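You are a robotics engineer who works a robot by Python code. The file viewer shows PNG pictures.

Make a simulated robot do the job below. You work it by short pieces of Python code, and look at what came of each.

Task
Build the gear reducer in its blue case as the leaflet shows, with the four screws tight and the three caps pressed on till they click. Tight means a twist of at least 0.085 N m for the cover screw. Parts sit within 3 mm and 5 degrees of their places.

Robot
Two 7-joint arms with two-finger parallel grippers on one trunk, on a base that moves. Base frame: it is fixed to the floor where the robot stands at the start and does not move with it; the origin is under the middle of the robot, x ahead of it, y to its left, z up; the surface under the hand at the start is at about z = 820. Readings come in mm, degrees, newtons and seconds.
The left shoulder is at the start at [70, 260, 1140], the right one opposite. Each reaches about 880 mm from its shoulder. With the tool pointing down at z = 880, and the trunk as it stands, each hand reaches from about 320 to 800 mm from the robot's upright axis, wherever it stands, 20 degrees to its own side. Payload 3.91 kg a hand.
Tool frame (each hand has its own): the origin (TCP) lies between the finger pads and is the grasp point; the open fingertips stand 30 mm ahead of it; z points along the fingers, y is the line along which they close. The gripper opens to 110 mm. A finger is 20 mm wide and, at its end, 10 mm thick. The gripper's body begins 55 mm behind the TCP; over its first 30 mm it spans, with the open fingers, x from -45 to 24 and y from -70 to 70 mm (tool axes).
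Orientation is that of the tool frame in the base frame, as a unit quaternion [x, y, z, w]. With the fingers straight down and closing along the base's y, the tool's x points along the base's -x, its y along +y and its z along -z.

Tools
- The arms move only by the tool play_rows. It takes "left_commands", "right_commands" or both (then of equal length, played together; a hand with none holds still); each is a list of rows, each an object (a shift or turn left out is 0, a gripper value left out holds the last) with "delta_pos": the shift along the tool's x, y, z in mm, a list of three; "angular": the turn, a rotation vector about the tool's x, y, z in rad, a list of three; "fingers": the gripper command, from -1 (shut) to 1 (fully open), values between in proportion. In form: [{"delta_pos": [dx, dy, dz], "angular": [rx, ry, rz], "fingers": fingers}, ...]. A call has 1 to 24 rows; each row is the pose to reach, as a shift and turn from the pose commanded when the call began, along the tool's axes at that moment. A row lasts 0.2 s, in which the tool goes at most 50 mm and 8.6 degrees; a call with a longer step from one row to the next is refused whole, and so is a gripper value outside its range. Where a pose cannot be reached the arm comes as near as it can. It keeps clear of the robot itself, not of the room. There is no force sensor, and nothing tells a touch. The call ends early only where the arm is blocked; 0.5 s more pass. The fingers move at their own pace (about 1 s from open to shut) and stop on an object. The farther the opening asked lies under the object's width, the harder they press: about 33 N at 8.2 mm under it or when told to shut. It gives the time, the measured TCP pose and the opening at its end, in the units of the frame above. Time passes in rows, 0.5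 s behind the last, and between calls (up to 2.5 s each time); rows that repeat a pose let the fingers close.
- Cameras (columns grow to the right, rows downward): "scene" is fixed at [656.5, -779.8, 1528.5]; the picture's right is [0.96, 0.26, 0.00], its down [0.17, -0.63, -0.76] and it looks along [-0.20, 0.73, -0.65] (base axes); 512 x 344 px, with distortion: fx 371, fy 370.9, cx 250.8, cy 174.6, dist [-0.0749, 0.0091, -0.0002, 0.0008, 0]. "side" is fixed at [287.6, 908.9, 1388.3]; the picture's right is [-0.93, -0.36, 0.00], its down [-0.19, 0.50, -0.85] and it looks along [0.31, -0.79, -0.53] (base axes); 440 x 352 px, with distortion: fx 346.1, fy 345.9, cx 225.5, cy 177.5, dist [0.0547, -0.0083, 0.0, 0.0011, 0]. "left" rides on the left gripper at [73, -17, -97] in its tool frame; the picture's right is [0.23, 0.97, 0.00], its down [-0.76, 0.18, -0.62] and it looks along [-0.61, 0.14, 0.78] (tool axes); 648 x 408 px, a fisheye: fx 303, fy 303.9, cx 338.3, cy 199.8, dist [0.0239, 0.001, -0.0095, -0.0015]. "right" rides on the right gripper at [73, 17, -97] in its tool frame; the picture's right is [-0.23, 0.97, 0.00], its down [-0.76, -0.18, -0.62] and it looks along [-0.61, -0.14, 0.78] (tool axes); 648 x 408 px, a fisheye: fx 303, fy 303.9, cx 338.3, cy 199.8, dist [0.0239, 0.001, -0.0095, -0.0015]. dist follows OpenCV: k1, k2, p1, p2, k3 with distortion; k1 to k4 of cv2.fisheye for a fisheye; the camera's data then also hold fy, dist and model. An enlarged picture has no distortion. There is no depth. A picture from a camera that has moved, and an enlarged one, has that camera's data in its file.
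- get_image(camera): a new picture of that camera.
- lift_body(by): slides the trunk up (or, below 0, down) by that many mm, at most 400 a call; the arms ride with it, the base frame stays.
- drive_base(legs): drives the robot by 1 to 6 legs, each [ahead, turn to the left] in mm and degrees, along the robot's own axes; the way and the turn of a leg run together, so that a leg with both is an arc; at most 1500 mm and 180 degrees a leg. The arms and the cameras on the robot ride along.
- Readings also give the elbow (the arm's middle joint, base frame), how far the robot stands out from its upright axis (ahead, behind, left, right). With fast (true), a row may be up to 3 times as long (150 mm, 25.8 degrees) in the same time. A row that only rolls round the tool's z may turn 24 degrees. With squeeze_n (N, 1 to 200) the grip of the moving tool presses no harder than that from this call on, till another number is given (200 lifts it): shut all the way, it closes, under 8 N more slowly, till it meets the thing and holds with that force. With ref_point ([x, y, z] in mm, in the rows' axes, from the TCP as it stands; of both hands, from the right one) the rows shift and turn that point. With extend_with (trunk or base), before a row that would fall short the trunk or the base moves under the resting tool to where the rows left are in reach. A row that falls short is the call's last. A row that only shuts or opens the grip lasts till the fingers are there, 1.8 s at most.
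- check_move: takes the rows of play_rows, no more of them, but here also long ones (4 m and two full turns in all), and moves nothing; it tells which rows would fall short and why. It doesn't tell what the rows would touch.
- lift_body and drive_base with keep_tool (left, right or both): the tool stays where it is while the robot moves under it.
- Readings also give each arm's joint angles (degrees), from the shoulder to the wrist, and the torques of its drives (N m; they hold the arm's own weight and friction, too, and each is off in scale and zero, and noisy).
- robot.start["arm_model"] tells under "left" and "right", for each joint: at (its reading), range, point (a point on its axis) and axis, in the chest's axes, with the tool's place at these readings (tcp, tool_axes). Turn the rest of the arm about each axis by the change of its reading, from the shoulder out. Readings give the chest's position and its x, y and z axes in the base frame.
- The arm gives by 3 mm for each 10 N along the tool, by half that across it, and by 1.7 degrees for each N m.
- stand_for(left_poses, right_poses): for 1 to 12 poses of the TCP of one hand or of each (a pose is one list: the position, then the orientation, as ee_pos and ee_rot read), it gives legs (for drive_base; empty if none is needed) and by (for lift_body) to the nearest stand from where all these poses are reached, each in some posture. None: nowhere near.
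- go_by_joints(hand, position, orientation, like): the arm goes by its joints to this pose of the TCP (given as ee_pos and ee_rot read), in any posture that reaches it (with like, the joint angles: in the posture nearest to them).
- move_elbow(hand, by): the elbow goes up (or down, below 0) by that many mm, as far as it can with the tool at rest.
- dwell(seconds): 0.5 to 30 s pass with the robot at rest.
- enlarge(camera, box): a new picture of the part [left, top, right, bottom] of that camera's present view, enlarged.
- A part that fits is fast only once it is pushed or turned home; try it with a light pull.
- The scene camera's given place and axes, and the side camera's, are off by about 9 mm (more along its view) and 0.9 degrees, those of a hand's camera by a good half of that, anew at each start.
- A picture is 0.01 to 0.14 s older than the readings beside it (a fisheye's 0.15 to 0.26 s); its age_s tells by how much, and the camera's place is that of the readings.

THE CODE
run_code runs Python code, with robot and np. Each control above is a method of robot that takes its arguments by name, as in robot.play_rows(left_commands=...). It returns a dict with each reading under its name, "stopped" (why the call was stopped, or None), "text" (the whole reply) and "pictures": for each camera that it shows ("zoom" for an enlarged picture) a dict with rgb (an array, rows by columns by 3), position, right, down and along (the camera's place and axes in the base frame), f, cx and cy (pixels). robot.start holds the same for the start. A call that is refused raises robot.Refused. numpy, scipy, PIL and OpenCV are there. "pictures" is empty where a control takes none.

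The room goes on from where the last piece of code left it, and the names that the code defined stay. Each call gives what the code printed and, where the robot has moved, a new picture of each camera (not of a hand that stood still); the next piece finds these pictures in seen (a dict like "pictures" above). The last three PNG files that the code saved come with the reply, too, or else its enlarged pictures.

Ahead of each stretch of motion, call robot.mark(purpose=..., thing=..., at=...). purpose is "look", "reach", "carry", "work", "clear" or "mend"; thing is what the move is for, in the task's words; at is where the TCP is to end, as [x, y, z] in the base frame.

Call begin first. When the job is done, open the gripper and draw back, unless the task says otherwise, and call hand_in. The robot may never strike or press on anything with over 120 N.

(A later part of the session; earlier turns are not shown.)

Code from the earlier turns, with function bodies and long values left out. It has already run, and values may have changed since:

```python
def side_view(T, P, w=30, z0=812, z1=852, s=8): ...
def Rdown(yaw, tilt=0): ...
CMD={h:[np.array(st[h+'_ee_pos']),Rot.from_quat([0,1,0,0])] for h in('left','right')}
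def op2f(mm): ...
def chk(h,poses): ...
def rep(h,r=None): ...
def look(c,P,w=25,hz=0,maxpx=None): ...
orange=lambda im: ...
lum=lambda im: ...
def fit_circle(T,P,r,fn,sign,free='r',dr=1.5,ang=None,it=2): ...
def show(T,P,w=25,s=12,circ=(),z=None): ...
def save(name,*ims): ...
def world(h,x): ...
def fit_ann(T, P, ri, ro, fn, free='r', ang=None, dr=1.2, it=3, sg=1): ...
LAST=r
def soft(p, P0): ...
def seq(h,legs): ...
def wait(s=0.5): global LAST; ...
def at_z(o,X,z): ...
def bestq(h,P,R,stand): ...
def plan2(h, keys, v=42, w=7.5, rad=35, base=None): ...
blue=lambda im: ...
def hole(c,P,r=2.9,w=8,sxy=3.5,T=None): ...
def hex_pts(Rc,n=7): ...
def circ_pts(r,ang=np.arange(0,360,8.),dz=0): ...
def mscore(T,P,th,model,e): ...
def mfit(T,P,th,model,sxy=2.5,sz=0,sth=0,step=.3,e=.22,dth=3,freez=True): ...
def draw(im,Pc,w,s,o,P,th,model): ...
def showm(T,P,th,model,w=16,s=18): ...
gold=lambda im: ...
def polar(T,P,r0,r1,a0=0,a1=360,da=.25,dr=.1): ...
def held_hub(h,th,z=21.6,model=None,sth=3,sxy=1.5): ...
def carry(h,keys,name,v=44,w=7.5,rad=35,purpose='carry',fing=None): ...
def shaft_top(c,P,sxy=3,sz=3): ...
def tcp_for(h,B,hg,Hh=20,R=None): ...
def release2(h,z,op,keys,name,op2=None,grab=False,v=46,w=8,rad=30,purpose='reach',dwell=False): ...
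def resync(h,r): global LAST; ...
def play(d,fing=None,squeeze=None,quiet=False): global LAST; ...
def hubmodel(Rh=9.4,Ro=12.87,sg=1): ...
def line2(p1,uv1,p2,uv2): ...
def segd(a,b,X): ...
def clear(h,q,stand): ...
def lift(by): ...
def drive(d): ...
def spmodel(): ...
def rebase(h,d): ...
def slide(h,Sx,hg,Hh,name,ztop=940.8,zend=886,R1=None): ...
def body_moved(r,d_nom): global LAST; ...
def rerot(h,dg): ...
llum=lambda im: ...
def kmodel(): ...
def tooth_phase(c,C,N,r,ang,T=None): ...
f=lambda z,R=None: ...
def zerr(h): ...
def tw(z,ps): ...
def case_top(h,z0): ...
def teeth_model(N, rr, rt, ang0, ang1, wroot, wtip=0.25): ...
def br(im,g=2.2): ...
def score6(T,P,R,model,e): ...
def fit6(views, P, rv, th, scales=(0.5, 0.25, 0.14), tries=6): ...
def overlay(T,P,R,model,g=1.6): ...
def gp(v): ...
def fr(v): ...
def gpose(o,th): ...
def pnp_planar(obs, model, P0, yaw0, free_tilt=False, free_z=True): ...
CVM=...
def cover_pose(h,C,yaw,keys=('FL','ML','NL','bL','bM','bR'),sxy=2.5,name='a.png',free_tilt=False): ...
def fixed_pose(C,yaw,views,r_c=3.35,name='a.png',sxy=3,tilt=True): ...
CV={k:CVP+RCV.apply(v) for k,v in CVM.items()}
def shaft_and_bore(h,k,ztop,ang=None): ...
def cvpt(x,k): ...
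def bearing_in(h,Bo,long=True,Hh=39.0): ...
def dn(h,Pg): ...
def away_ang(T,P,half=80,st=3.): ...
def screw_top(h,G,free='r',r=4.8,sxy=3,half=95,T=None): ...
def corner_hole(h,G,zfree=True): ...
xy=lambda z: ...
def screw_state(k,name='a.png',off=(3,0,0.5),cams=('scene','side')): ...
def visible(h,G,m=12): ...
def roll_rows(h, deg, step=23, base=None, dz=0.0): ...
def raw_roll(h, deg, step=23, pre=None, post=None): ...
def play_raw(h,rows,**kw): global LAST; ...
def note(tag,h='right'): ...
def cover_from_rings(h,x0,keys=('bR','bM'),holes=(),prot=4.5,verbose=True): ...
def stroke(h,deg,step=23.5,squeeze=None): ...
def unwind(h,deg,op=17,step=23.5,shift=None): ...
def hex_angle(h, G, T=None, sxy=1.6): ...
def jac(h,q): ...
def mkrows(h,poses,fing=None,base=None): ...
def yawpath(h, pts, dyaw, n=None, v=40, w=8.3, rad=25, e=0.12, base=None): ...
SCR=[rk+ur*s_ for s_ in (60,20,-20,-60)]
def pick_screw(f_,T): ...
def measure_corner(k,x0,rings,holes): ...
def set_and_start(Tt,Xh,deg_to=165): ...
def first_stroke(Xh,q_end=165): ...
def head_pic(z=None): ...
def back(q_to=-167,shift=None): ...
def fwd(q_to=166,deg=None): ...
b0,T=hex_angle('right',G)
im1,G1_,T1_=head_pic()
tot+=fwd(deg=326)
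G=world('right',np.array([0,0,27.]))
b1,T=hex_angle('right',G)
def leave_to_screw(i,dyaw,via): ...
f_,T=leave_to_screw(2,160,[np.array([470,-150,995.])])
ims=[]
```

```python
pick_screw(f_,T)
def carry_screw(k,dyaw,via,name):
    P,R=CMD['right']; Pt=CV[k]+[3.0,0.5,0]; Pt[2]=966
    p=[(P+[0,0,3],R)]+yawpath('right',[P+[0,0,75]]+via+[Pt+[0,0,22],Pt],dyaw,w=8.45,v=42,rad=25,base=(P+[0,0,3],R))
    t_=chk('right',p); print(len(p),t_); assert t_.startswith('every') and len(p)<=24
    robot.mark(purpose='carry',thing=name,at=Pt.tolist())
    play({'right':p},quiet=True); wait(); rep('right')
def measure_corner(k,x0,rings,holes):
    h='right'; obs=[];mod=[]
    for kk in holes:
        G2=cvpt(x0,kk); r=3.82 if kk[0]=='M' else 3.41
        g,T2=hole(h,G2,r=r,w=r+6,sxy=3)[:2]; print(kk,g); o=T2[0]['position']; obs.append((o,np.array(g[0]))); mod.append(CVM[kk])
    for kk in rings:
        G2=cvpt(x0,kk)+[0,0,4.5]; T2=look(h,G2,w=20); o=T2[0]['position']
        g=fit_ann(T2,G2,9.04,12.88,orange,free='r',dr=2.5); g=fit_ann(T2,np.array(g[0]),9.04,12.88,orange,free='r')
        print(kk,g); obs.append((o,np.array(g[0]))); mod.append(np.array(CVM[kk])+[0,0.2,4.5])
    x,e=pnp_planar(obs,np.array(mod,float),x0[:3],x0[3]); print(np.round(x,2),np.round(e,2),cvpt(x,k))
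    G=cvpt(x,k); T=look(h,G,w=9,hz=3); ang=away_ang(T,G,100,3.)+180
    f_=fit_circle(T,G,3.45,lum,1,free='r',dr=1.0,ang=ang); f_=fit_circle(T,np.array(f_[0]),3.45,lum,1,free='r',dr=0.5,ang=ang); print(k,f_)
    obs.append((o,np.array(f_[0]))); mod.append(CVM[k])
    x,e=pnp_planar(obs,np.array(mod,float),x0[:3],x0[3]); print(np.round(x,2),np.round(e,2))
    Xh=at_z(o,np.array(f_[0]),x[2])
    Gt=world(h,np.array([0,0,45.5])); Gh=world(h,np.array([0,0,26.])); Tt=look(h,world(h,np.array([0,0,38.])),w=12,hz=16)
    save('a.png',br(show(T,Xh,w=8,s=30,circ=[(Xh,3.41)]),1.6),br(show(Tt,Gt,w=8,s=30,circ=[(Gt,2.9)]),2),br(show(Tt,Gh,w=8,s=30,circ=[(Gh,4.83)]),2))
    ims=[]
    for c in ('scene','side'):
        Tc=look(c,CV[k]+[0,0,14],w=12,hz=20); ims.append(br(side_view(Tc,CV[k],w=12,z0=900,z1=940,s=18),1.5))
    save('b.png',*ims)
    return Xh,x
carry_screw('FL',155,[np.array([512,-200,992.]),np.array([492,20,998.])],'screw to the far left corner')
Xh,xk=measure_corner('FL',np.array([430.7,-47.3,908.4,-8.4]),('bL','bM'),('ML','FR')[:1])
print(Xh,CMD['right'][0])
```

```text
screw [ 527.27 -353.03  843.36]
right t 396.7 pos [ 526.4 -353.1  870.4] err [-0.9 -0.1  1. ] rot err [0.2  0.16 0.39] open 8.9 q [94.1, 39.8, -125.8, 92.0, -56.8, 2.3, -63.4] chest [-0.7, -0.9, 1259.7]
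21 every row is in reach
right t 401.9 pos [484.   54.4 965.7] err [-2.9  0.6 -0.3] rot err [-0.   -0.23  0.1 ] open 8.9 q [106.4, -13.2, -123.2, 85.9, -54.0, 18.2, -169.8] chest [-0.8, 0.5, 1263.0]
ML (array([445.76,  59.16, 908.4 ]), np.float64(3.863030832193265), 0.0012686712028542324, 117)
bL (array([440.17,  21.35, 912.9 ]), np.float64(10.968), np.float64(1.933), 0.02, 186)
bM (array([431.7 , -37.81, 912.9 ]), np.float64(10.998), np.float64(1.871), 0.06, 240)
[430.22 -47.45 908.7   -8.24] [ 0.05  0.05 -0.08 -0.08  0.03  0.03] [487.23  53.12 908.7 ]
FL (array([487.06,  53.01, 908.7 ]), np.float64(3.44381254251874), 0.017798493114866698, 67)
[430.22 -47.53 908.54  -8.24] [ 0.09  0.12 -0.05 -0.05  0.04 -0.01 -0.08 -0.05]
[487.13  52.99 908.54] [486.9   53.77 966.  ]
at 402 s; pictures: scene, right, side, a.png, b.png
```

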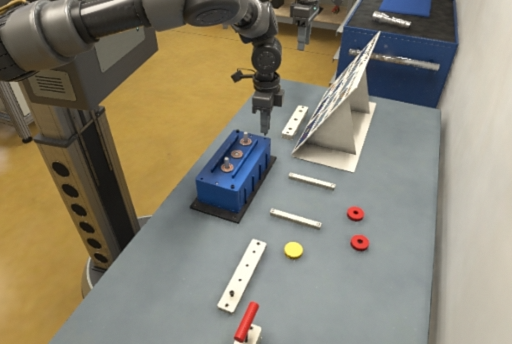

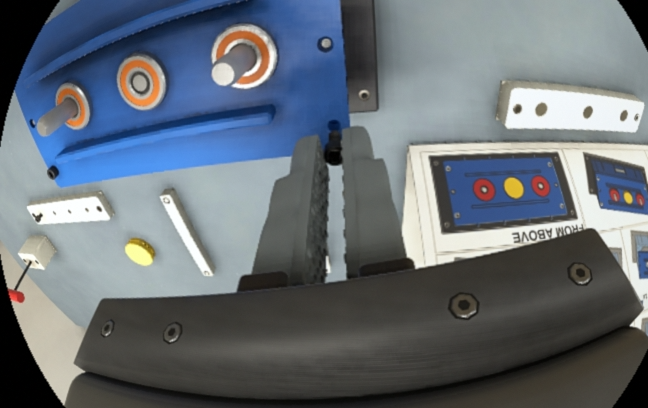

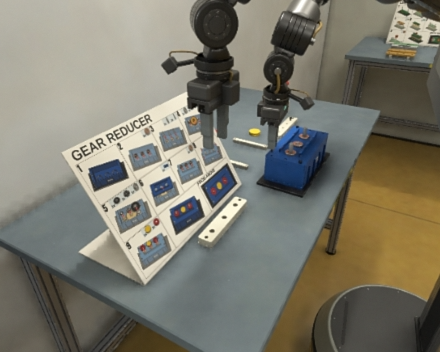

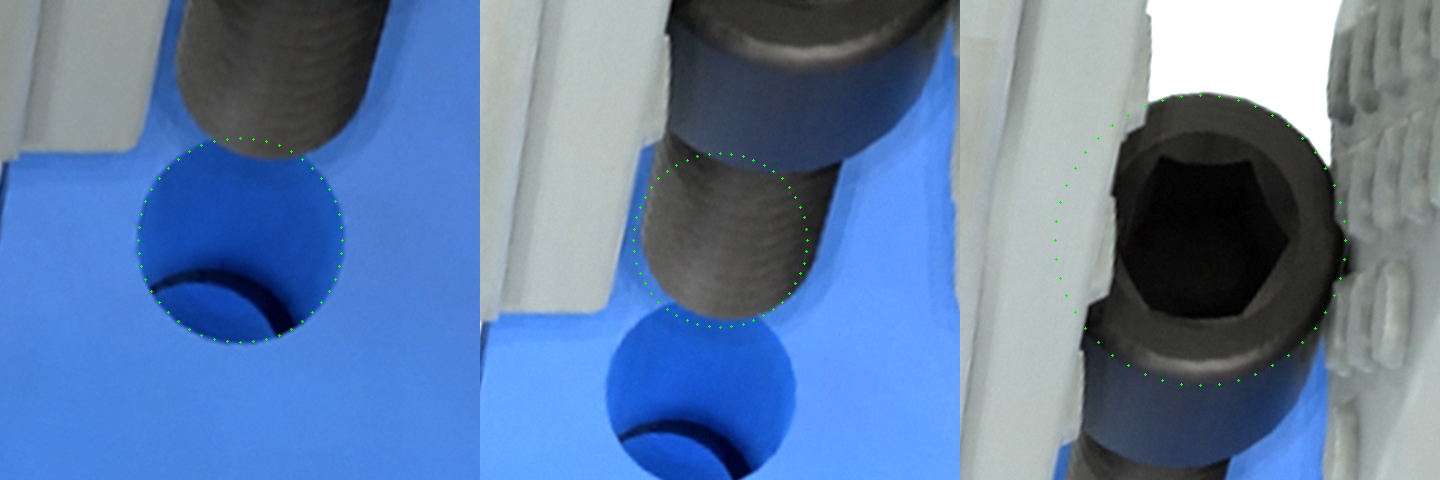

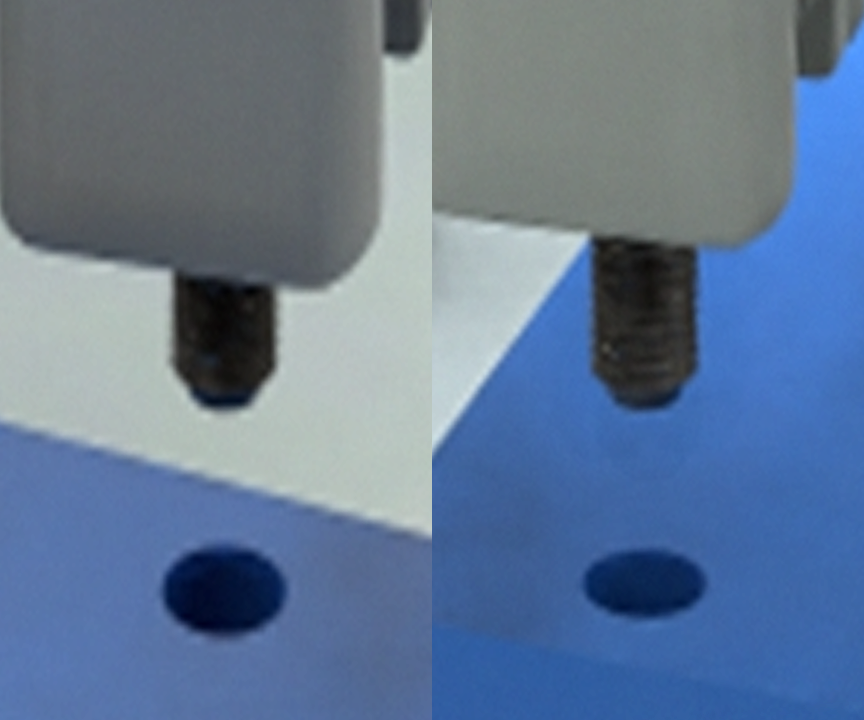

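```python
def set_screw(Tt,Xh,R1=None):
    h='right'; zc=Xh[2]; R1=R1 or CMD[h][1]
    xy=lambda z: np.array([Tt[0],Tt[1],z])
    robot.mark(purpose='work',thing='set the screw into its hole',at=xy(zc+33.0).tolist())
    play({h:seq(h,[(xy(zc+52.5),5,R1),(xy(zc+48.5),4),(xy(zc+43.5),2.5),(xy(zc+38),2.8),(xy(zc+33.0),1.8)])},quiet=True); note('set')
    lag=LAST['right_ee_pos'][2]-CMD['right'][0][2]; print('lag',lag); assert 0.5<lag<6
Xh=np.array([487.13,53.1,908.55])
set_screw(np.array([486.95,53.3]),Xh,Rdown(358))
tot=first_stroke(Xh,q_end=168)
unwind('right',334); note('unwound'); wait(); im1,G1_,T1_=head_pic()
tot+=fwd(deg=334); unwind('right',334); note('unwound'); wait(); im2,G2_,T2_=head_pic()
save('a.png',im1,im2); print(tot)
```

```text
set t 403.8 pos [484.6, 54.0, 944.2] cmd [487.   53.3 941.6] yaw 358.0 q7 -168.5 tq [18.99, 2.28, 5.09, -1.86, -0.53, 0.39, -0.22] open 8.9
lag 2.650000000000091
turn1 t 407.5 pos [483.5, 53.0, 943.6] cmd [487.1  53.1 941.6] yaw 21.5 q7 158.7 tq [21.22, 2.21, 6.73, -1.36, -0.73, 0.08, -0.27] open 8.9
unwound t 411.8 pos [483.8, 52.5, 941.7] cmd [487.1  53.1 941.6] yaw 355.5 q7 -163.8 tq [23.43, 4.43, 6.91, -2.65, -0.25, 0.22, -0.15] open 16.7
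head [485.69  53.49 917.05] 4.649 (0.10537133416611866, 42)
turn t 416.5 pos [484.1, 53.8, 941.9] cmd [487.1  53.1 941.6] yaw 21.5 q7 159.7 tq [23.09, 4.09, 6.23, -1.31, -1.53, 0.27, -0.21] open 8.0
unwound t 420.6 pos [483.6, 52.7, 942.4] cmd [487.1  53.1 941.6] yaw 355.5 q7 -164.6 tq [23.2, 3.44, 6.69, -2.74, -0.24, 0.3, -0.27] open 17.4
head [488.16  53.37 917.05] 4.857 (0.06472749925186072, 51)
670.5
at 421 s; pictures: scene, right, side, a.png
```

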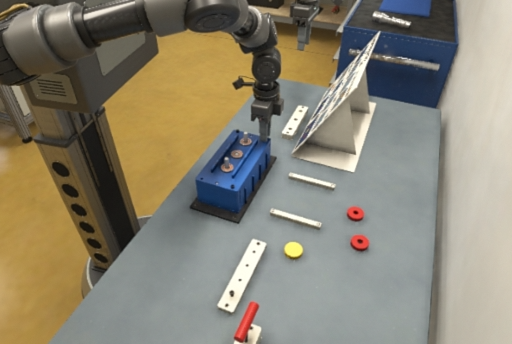

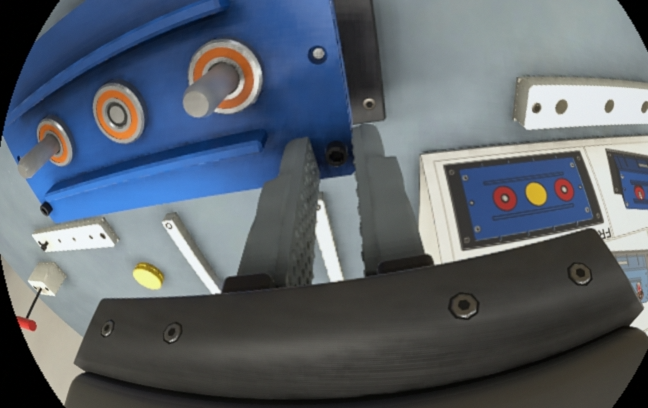

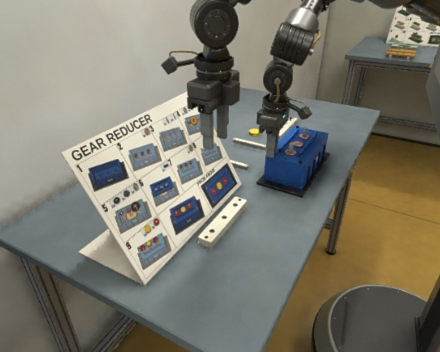

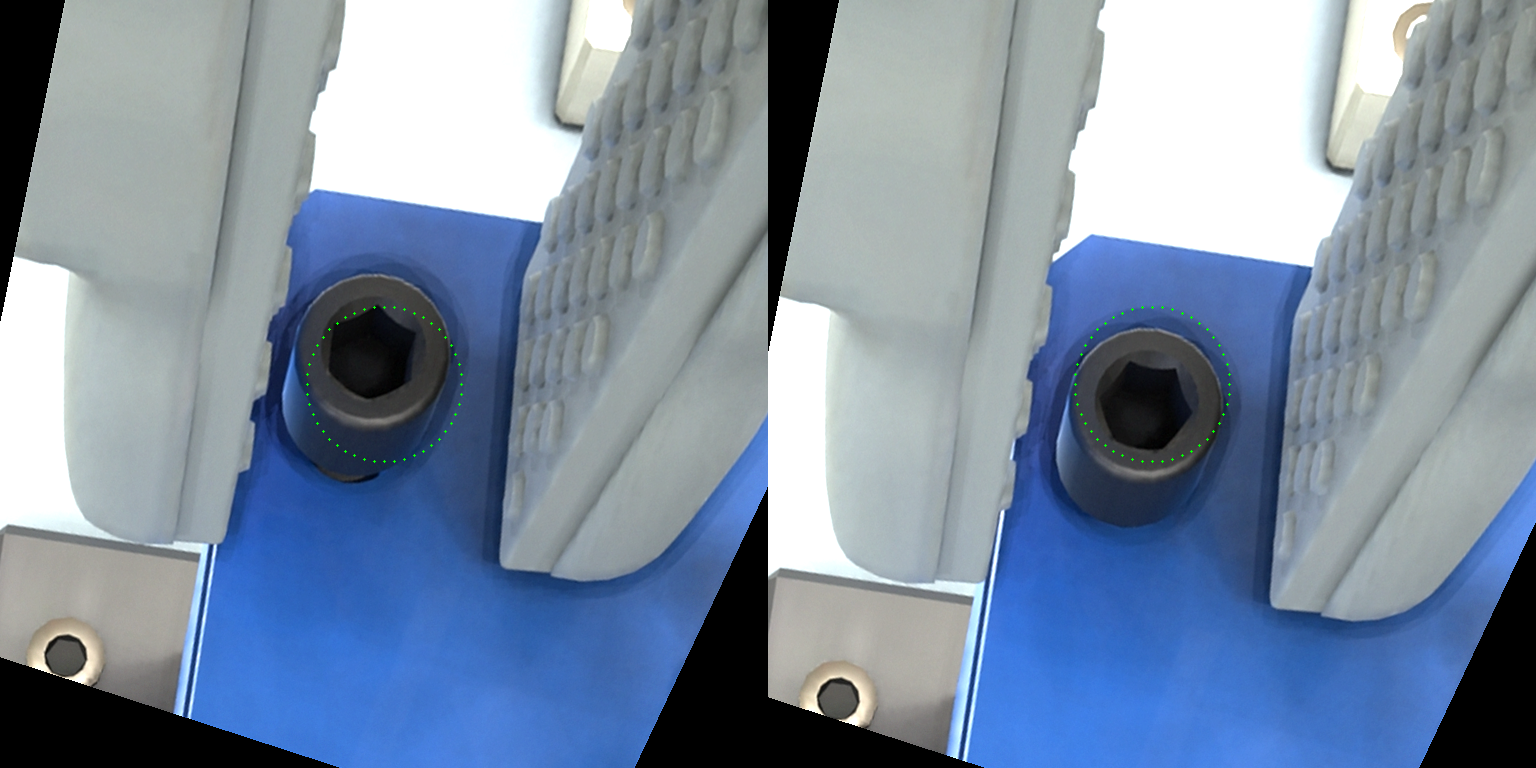

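```python
for i in range(3):
    tot+=fwd(deg=337); unwind('right',337); note('unwound')
wait()
G=world('right',np.array([0,0,27.])); b0,T=hex_angle('right',G); print(b0,tot)
im0=br(show(T,G,w=12,s=27),2.0)
tot+=fwd(deg=300); wait()
G=world('right',np.array([0,0,27.])); b1,T=hex_angle('right',G); print(b1,'expected if no slip',(b0[1]-300+5)%60,tot)
save('a.png',im0,br(show(T,G,w=12,s=27),2.0))
```

```text
turn t 425.2 pos [483.3, 54.3, 941.0] cmd [487.1  53.1 941.6] yaw 18.5 q7 162.1 tq [24.28, 3.68, 8.03, -1.08, -1.17, 0.21, -0.2] open 8.8
unwound t 429.3 pos [483.9, 52.2, 942.2] cmd [487.1  53.1 941.6] yaw 355.5 q7 -163.7 tq [22.94, 3.96, 6.65, -3.03, -0.16, 0.29, -0.28] open 16.7
turn t 433.4 pos [485.1, 53.8, 939.8] cmd [487.1  53.1 941.6] yaw 18.5 q7 162.4 tq [23.52, 3.48, 7.83, -1.67, -1.19, 0.3, -0.17] open 8.8
unwound t 437.8 pos [483.9, 53.5, 941.3] cmd [487.1  53.1 941.6] yaw 355.5 q7 -164.6 tq [23.36, 4.34, 6.6, -2.38, -0.11, 0.24, -0.27] open 16.6
turn t 441.9 pos [483.0, 53.8, 941.8] cmd [487.1  53.1 941.6] yaw 18.5 q7 161.5 tq [24.61, 2.89, 7.37, -1.42, -0.86, -0.06, -0.2] open 8.6
unwound t 446.3 pos [483.8, 52.9, 940.6] cmd [487.1  53.1 941.6] yaw 355.5 q7 -164.5 tq [23.08, 4.29, 6.6, -2.44, -0.13, 0.28, -0.33] open 16.6
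(np.float64(0.7490405362651539), np.float64(30.0), np.float64(0.3200000000000016), np.float64(1.1600000000000024)) 1681.5
turn t 450.5 pos [483.7, 53.0, 942.5] cmd [487.1  53.1 941.6] yaw 55.5 q7 125.4 tq [23.63, 2.66, 8.14, -2.52, -0.22, -0.23, -0.1] open 7.9
(np.float64(0.6618894204625844), np.float64(6.0), np.float64(0.3200000000000016), np.float64(0.5600000000000018)) expected if no slip 35.0 1981.5
at 451 s; pictures: scene, right, side, a.png
```

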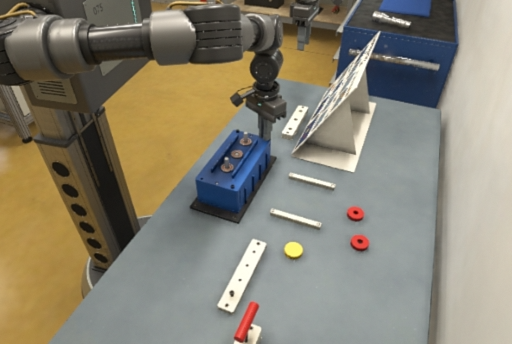

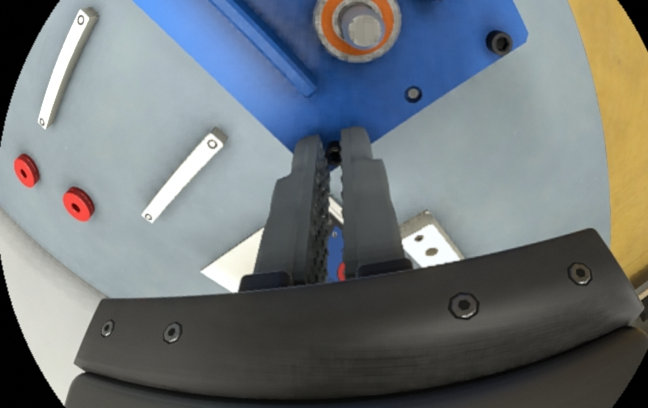

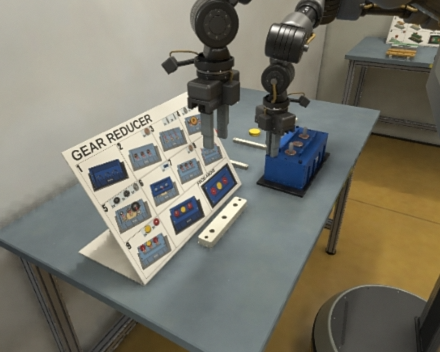

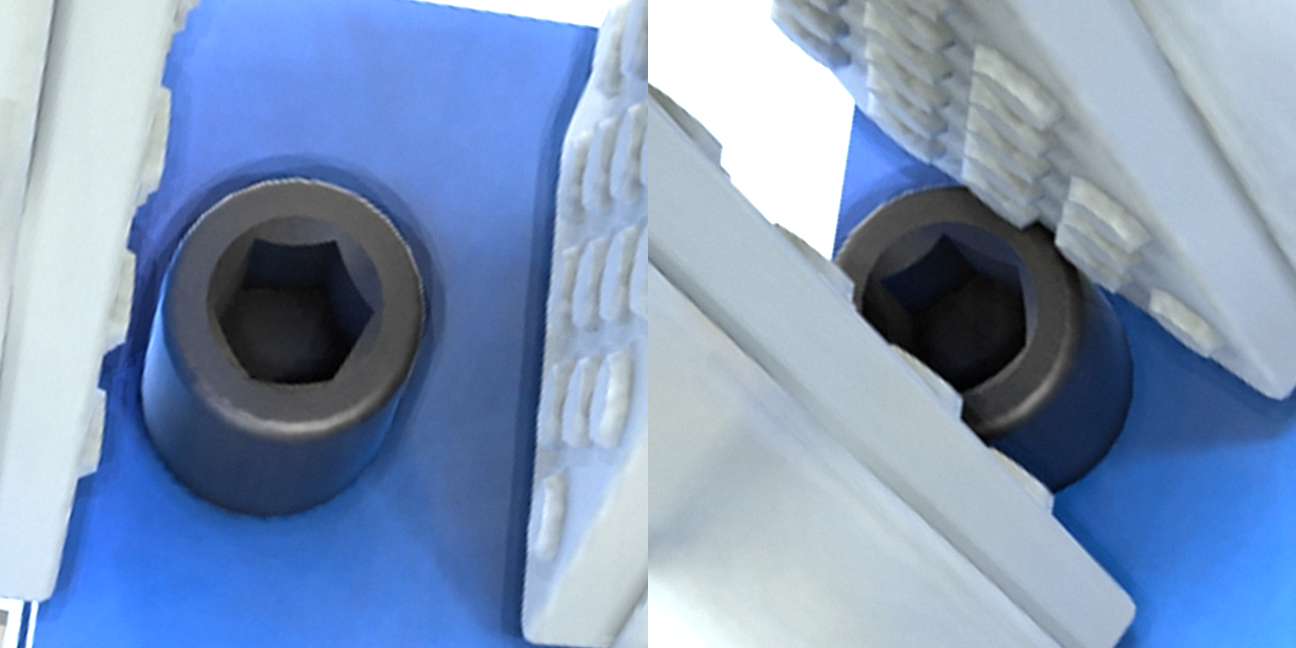

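```python
f_,T=leave_to_screw(3,135,[np.array([505,-150,992.])])
ims=[]
for c in ('scene','side'):
    Tc=look(c,CV['FL']+[0,0,3],w=12,hz=8); ims.append(br(side_view(Tc,CV['FL'],w=12,z0=898,z1=922,s=22),1.5))
save('b.png',*ims)
for z in (942,966,1040):
  for yw in (340,20): print(z,yw,bestq('right',np.array([374.6,-148.3,z]),Rdown(yw),(0,0,0,1260))[0])
```

```text
17 every row is in reach
right t 455.9 pos [ 520.4 -394.7  891.6] err [-0.7 -1.3 -0.4] rot err [ 0.24 -0.09  0.17] open 21.9 q [98.6, 45.7, -126.1, 93.8, -59.5, 4.0, -53.2] chest [-0.9, -1.3, 1250.7]
(array([ 521.58, -392.66,  844.  ]), np.float64(4.815759930423569), 0.018798299625386594, 64)
942 340 (-1, [118, 0, -148, 130, -27, -7, -140])
942 20 (-7, [118, 0, -148, 130, -27, -7, 179])
Traceback (most recent call last):
  File "code170", line 7, in <module>
    for yw in (340,20): print(z,yw,bestq('right',np.array([374.6,-148.3,z]),Rdown(yw),(0,0,0,1260))[0])
                                   ~~~~~~~~~~~~~~~~~~~~~~~~~~~~~~~~~~~~~~~~~~~~~~~~~~~~~~~~~~~~~~~~^^^
TypeError: 'NoneType' object is not subscriptable
at 456 s; pictures: scene, right, side, a.png, b.png
```

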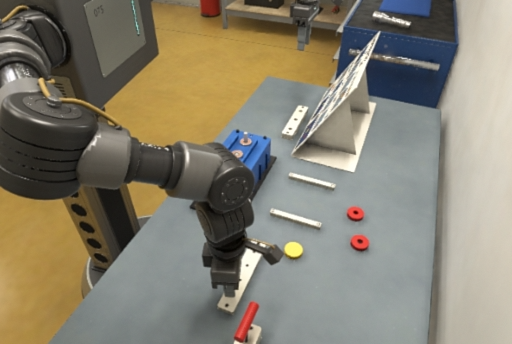

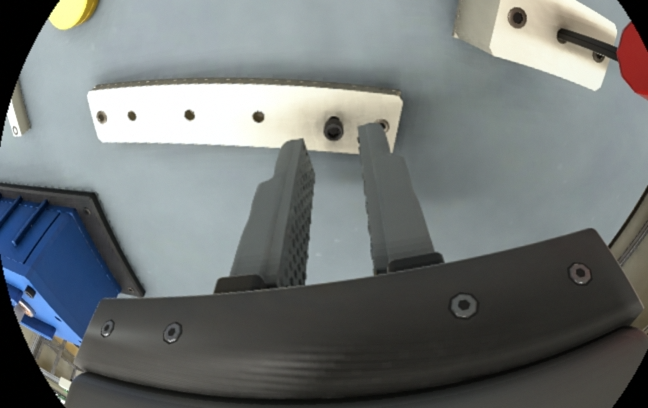

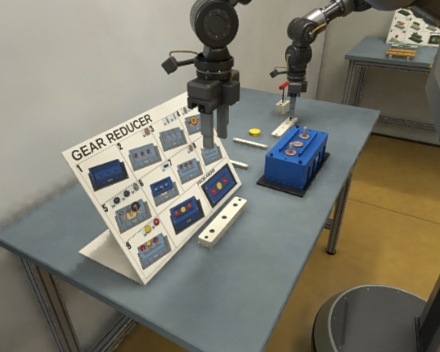

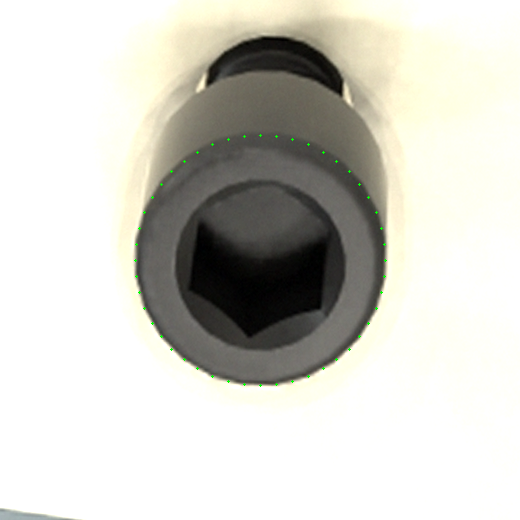

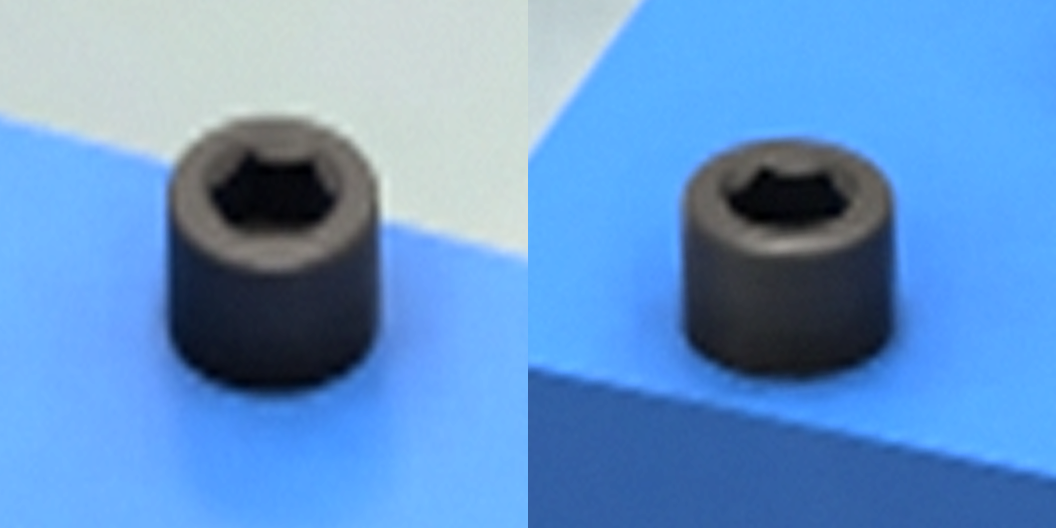

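```python
pick_screw(f_,T)
carry_screw('NR',158,[np.array([440,-262,985.]),np.array([385,-166,992.])],'screw to the near right corner')
Xh,xk=measure_corner('NR',np.array([430.7,-47.3,908.4,-8.4]),('bM','bL'),('NL',)[:0])
print(Xh,CMD['right'][0])
```

```text
screw [ 521.58 -392.66  844.  ]
right t 457.9 pos [ 520.2 -393.5  868.5] err [-1.4 -0.8 -1.5] rot err [ 0.24 -0.09  0.17] open 8.5 q [95.6, 44.8, -126.1, 91.9, -57.4, 2.9, -53.9] chest [-0.8, -1.1, 1250.7]
21 every row is in reach
right t 463.1 pos [ 372.8 -149.1  964.7] err [-1.8 -0.8 -1.3] rot err [-0.14 -0.22  0.36] open 8.5 q [105.7, 17.9, -117.8, 133.0, -63.2, -4.0, -148.3] chest [-1.2, 1.1, 1253.9]
bM (array([432.76, -37.94, 912.9 ]), np.float64(10.939), np.float64(1.822), 0.069, 240)
bL (array([441.13,  20.72, 912.9 ]), np.float64(10.883), np.float64(1.775), 0.09, 194)
[432.33 -47.11 907.25  -8.11] [-0.  0.  0.  0.] [ 375.55 -147.81  907.25]
NR (array([ 376.7 , -148.7 ,  907.25]), np.float64(3.5665344318430616), 0.1573315502648438, 24)
[432.44 -47.42 907.54  -7.64] [-0.28  0.13  0.2  -0.06  0.08 -0.06]
[ 376.58 -148.64  907.54] [ 374.58 -148.31  966.  ]
at 463 s; pictures: scene, right, side, a.png, b.png
```

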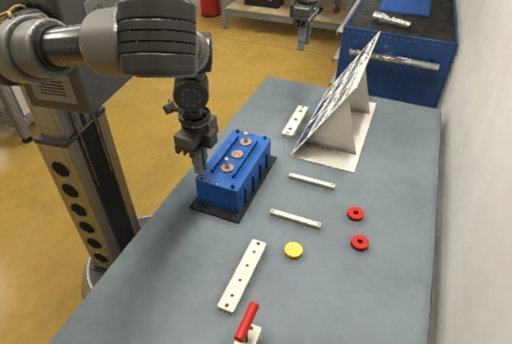

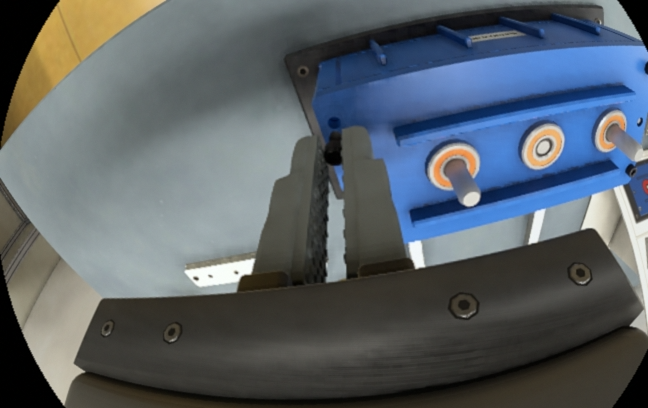

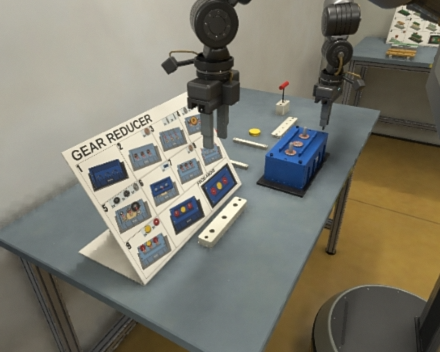

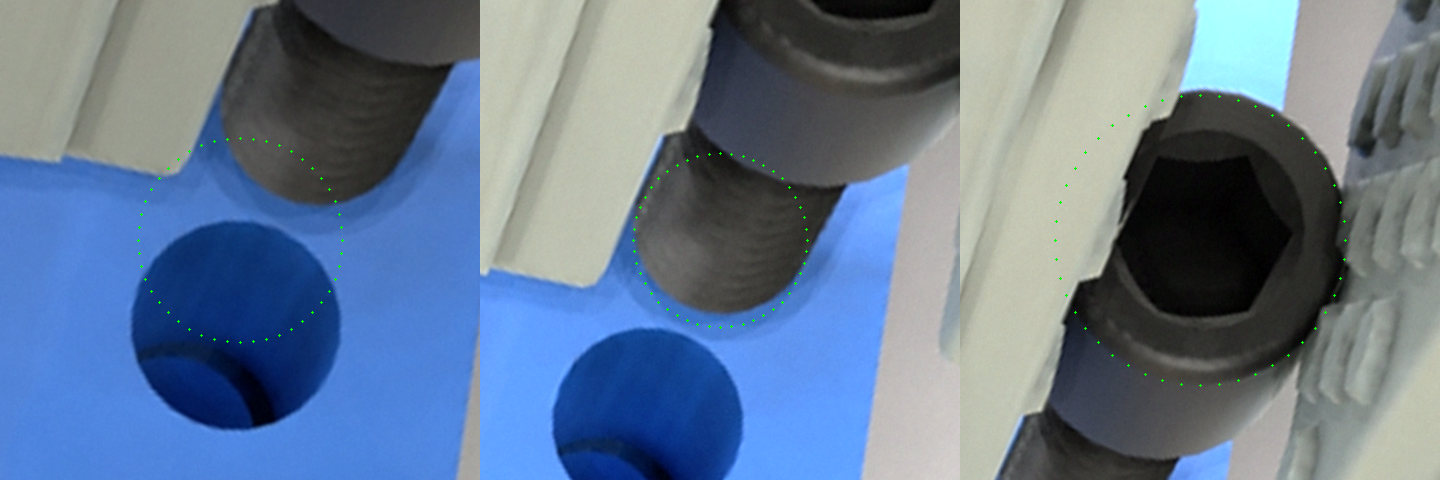

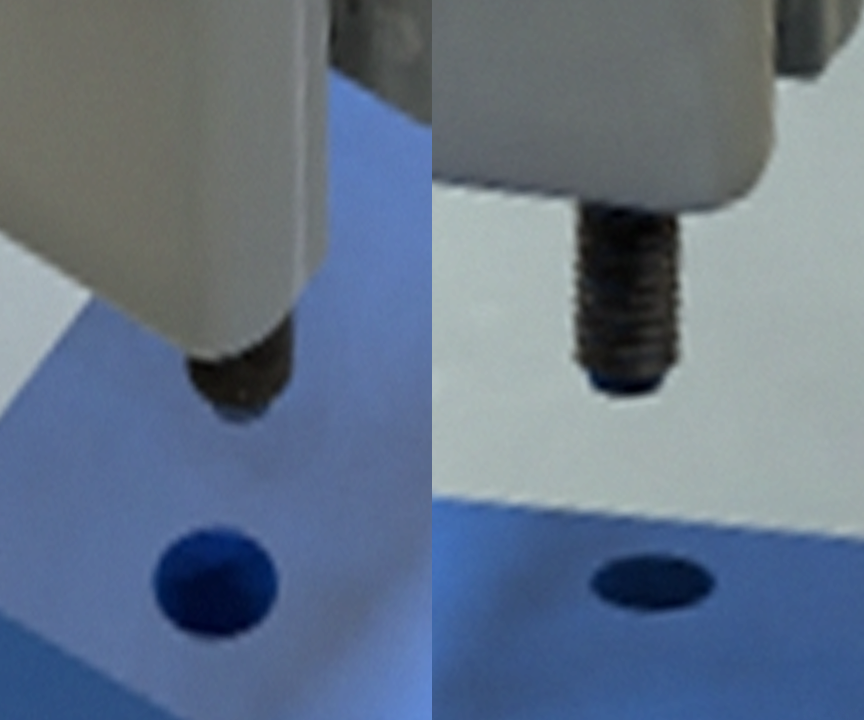

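```python
G=np.array([373.3,-148.4,908.5]); T=look('right',G,w=9,hz=3); o=T[0]['position']
f_=fit_circle(T,G,3.45,lum,1,free='r',dr=0.8); print(f_)
obs=[(o,np.array(f_[0]))];mod=[CVM['NR']]; x0=np.array([430.2,-47.6,908.5,-8.3])
for kk in ('bR','bM','bL'):
    G2=cvpt(x0,kk)+[0,0,4.5]; T2=look('right',G2,w=20)
    g=fit_ann(T2,G2,9.04,12.88,orange,free='r',dr=2.5); g=fit_ann(T2,np.array(g[0]),9.04,12.88,orange,free='r')
    obs.append((o,np.array(g[0]))); mod.append(np.array(CVM[kk])+[0,0.2,4.5])
xk,e=pnp_planar(obs,np.array(mod,float),x0[:3],x0[3]); Xh=at_z(o,np.array(f_[0]),xk[2]); print(np.round(xk,2),np.round(e,2),Xh)
assert abs(Xh[2]-908.7)<1.0 and np.linalg.norm(Xh[:2]-[373.3,-148.5])<0.7
Xh=np.array([0.5*(Xh[0]+373.45),0.5*(Xh[1]-148.6),Xh[2]])
set_screw(Xh[:2]+[-0.25,0.15],Xh,Rdown(356))
tot=first_stroke(Xh,q_end=168)
unwind('right',332); note('unwound'); wait(); im1,G1_,T1_=head_pic()
tot+=fwd(deg=332); unwind('right',332); note('unwound'); wait(); im2,G2_,T2_=head_pic()
save('a.png',im1,im2); print(tot)
```

```text
(array([ 373.36, -148.3 ,  908.5 ]), np.float64(3.458831971525381), 0.0009317514866307164, 120)
[431.05 -47.86 908.43  -8.5 ] [-0.21 -0.14  0.19  0.28  0.14  0.02 -0.12 -0.15] [ 373.39 -148.31  908.43]
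set t 465.3 pos [371.3, -149.2, 945.8] cmd [ 373.2 -148.3  941.4] yaw 356.0 q7 -156.5 tq [16.53, 0.14, 5.59, -0.13, 0.01, 0.09, -0.25] open 8.5
lag 4.374837332841366
turn1 t 468.7 pos [371.5, -149.0, 942.8] cmd [ 373.4 -148.5  941.4] yaw 31.5 q7 167.4 tq [17.16, 1.34, 5.38, 0.09, -0.48, 0.15, -0.21] open 8.4
unwound t 472.9 pos [371.1, -150.2, 939.6] cmd [ 373.4 -148.5  941.4] yaw 3.5 q7 -164.4 tq [20.04, 0.73, 7.26, 0.0, -0.26, 0.22, -0.21] open 17.0
head [ 374.68 -148.17  916.93] 4.892 (0.01968659717982879, 54)
turn t 477.4 pos [370.9, -149.6, 939.1] cmd [ 373.4 -148.5  941.4] yaw 31.5 q7 167.5 tq [21.62, 2.05, 7.48, 0.69, -0.91, 0.77, -0.25] open 9.0
unwound t 481.5 pos [371.6, -149.4, 941.3] cmd [ 373.4 -148.5  941.4] yaw 3.5 q7 -164.4 tq [20.21, 1.17, 7.08, -0.1, -0.28, 0.31, -0.24] open 16.6
head [ 373.88 -147.87  916.93] 4.824 (0.019411680960689903, 54)
656.5
at 482 s; pictures: scene, right, side, a.png
```

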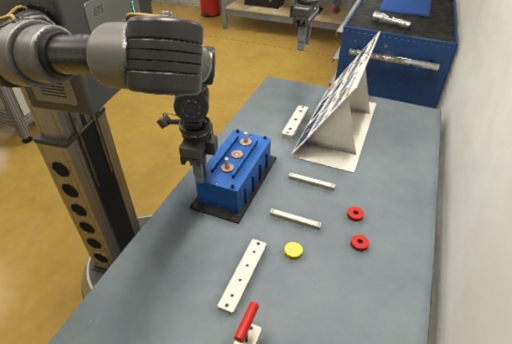

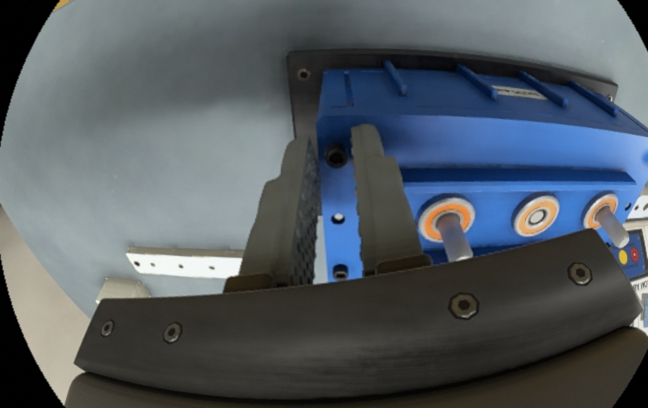

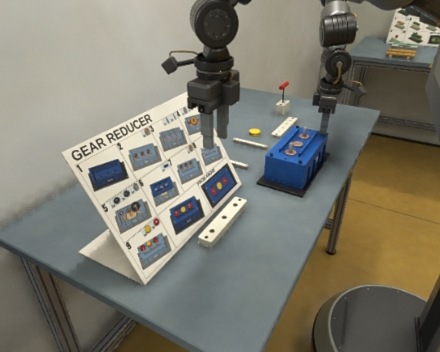

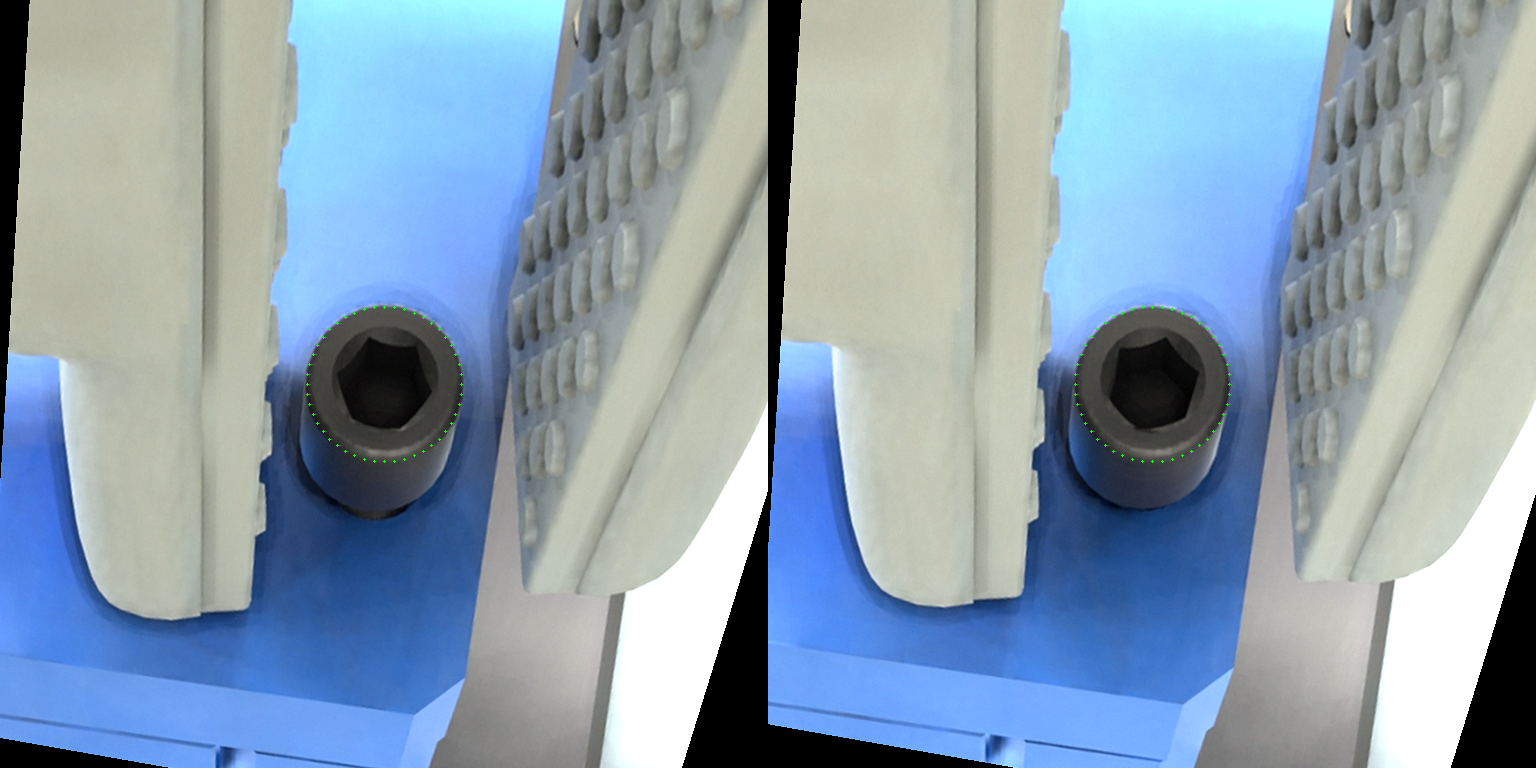

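```python
for i in range(3):
    tot+=fwd(deg=332); unwind('right',332); note('unwound')
wait()
G=world('right',np.array([0,0,27.])); b0,T=hex_angle('right',G); print(b0,tot)
im0=br(show(T,G,w=12,s=27),2.0)
tot+=fwd(deg=320); wait()
G=world('right',np.array([0,0,27.])); b1,T=hex_angle('right',G); print(b1,'expected if no slip',(b0[1]-320+5)%60,tot)
save('a.png',im0,br(show(T,G,w=12,s=27),2.0))
K=np.array([579.,-495,900])
ims=[]
for c in ('scene','side'):
    Tc=look(c,K,w=55,hz=60,maxpx=86); ims.append(br(side_view(Tc,K,w=60,z0=800,z1=990,s=4.5),1.3))
save('b.png',*ims)
```

```text
turn t 486.4 pos [371.0, -148.4, 940.0] cmd [ 373.4 -148.5  941.4] yaw 31.5 q7 168.1 tq [20.37, 2.7, 6.41, 1.11, -0.97, 0.49, -0.2] open 8.6
unwound t 490.5 pos [371.7, -149.9, 940.9] cmd [ 373.4 -148.5  941.4] yaw 3.5 q7 -164.6 tq [21.0, 0.52, 7.29, 0.05, -0.26, 0.32, -0.2] open 16.4
turn t 494.6 pos [371.2, -148.4, 940.2] cmd [ 373.4 -148.5  941.4] yaw 31.5 q7 167.9 tq [21.2, 2.67, 6.42, -0.07, -1.1, 0.24, -0.14] open 8.9
unwound t 498.7 pos [371.8, -149.3, 940.8] cmd [ 373.4 -148.5  941.4] yaw 3.5 q7 -164.5 tq [20.1, 1.29, 6.84, 0.38, -0.3, 0.18, -0.28] open 16.6
turn t 502.8 pos [371.0, -148.5, 939.8] cmd [ 373.4 -148.5  941.4] yaw 31.5 q7 167.6 tq [21.46, 2.41, 7.0, -0.41, -1.04, 0.22, -0.18] open 8.7
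unwound t 507.3 pos [371.5, -149.3, 942.8] cmd [ 373.4 -148.5  941.4] yaw 3.5 q7 -164.6 tq [20.74, 1.3, 7.01, -0.04, -0.2, 0.32, -0.25] open 16.8
(np.float64(0.8254066080319047), np.float64(14.0), np.float64(-0.1599999999999988), np.float64(1.0400000000000023)) 1652.5
turn t 511.9 pos [371.5, -149.8, 940.3] cmd [ 373.4 -148.5  941.4] yaw 43.5 q7 155.8 tq [21.07, 1.01, 6.95, 0.25, -0.28, 0.07, -0.22] open 8.4
(np.float64(0.8070915424724437), np.float64(24.0), np.float64(0.3200000000000016), np.float64(0.3200000000000016)) expected if no slip 59.0 1972.5
at 512 s; pictures: scene, right, side, a.png, b.png
```

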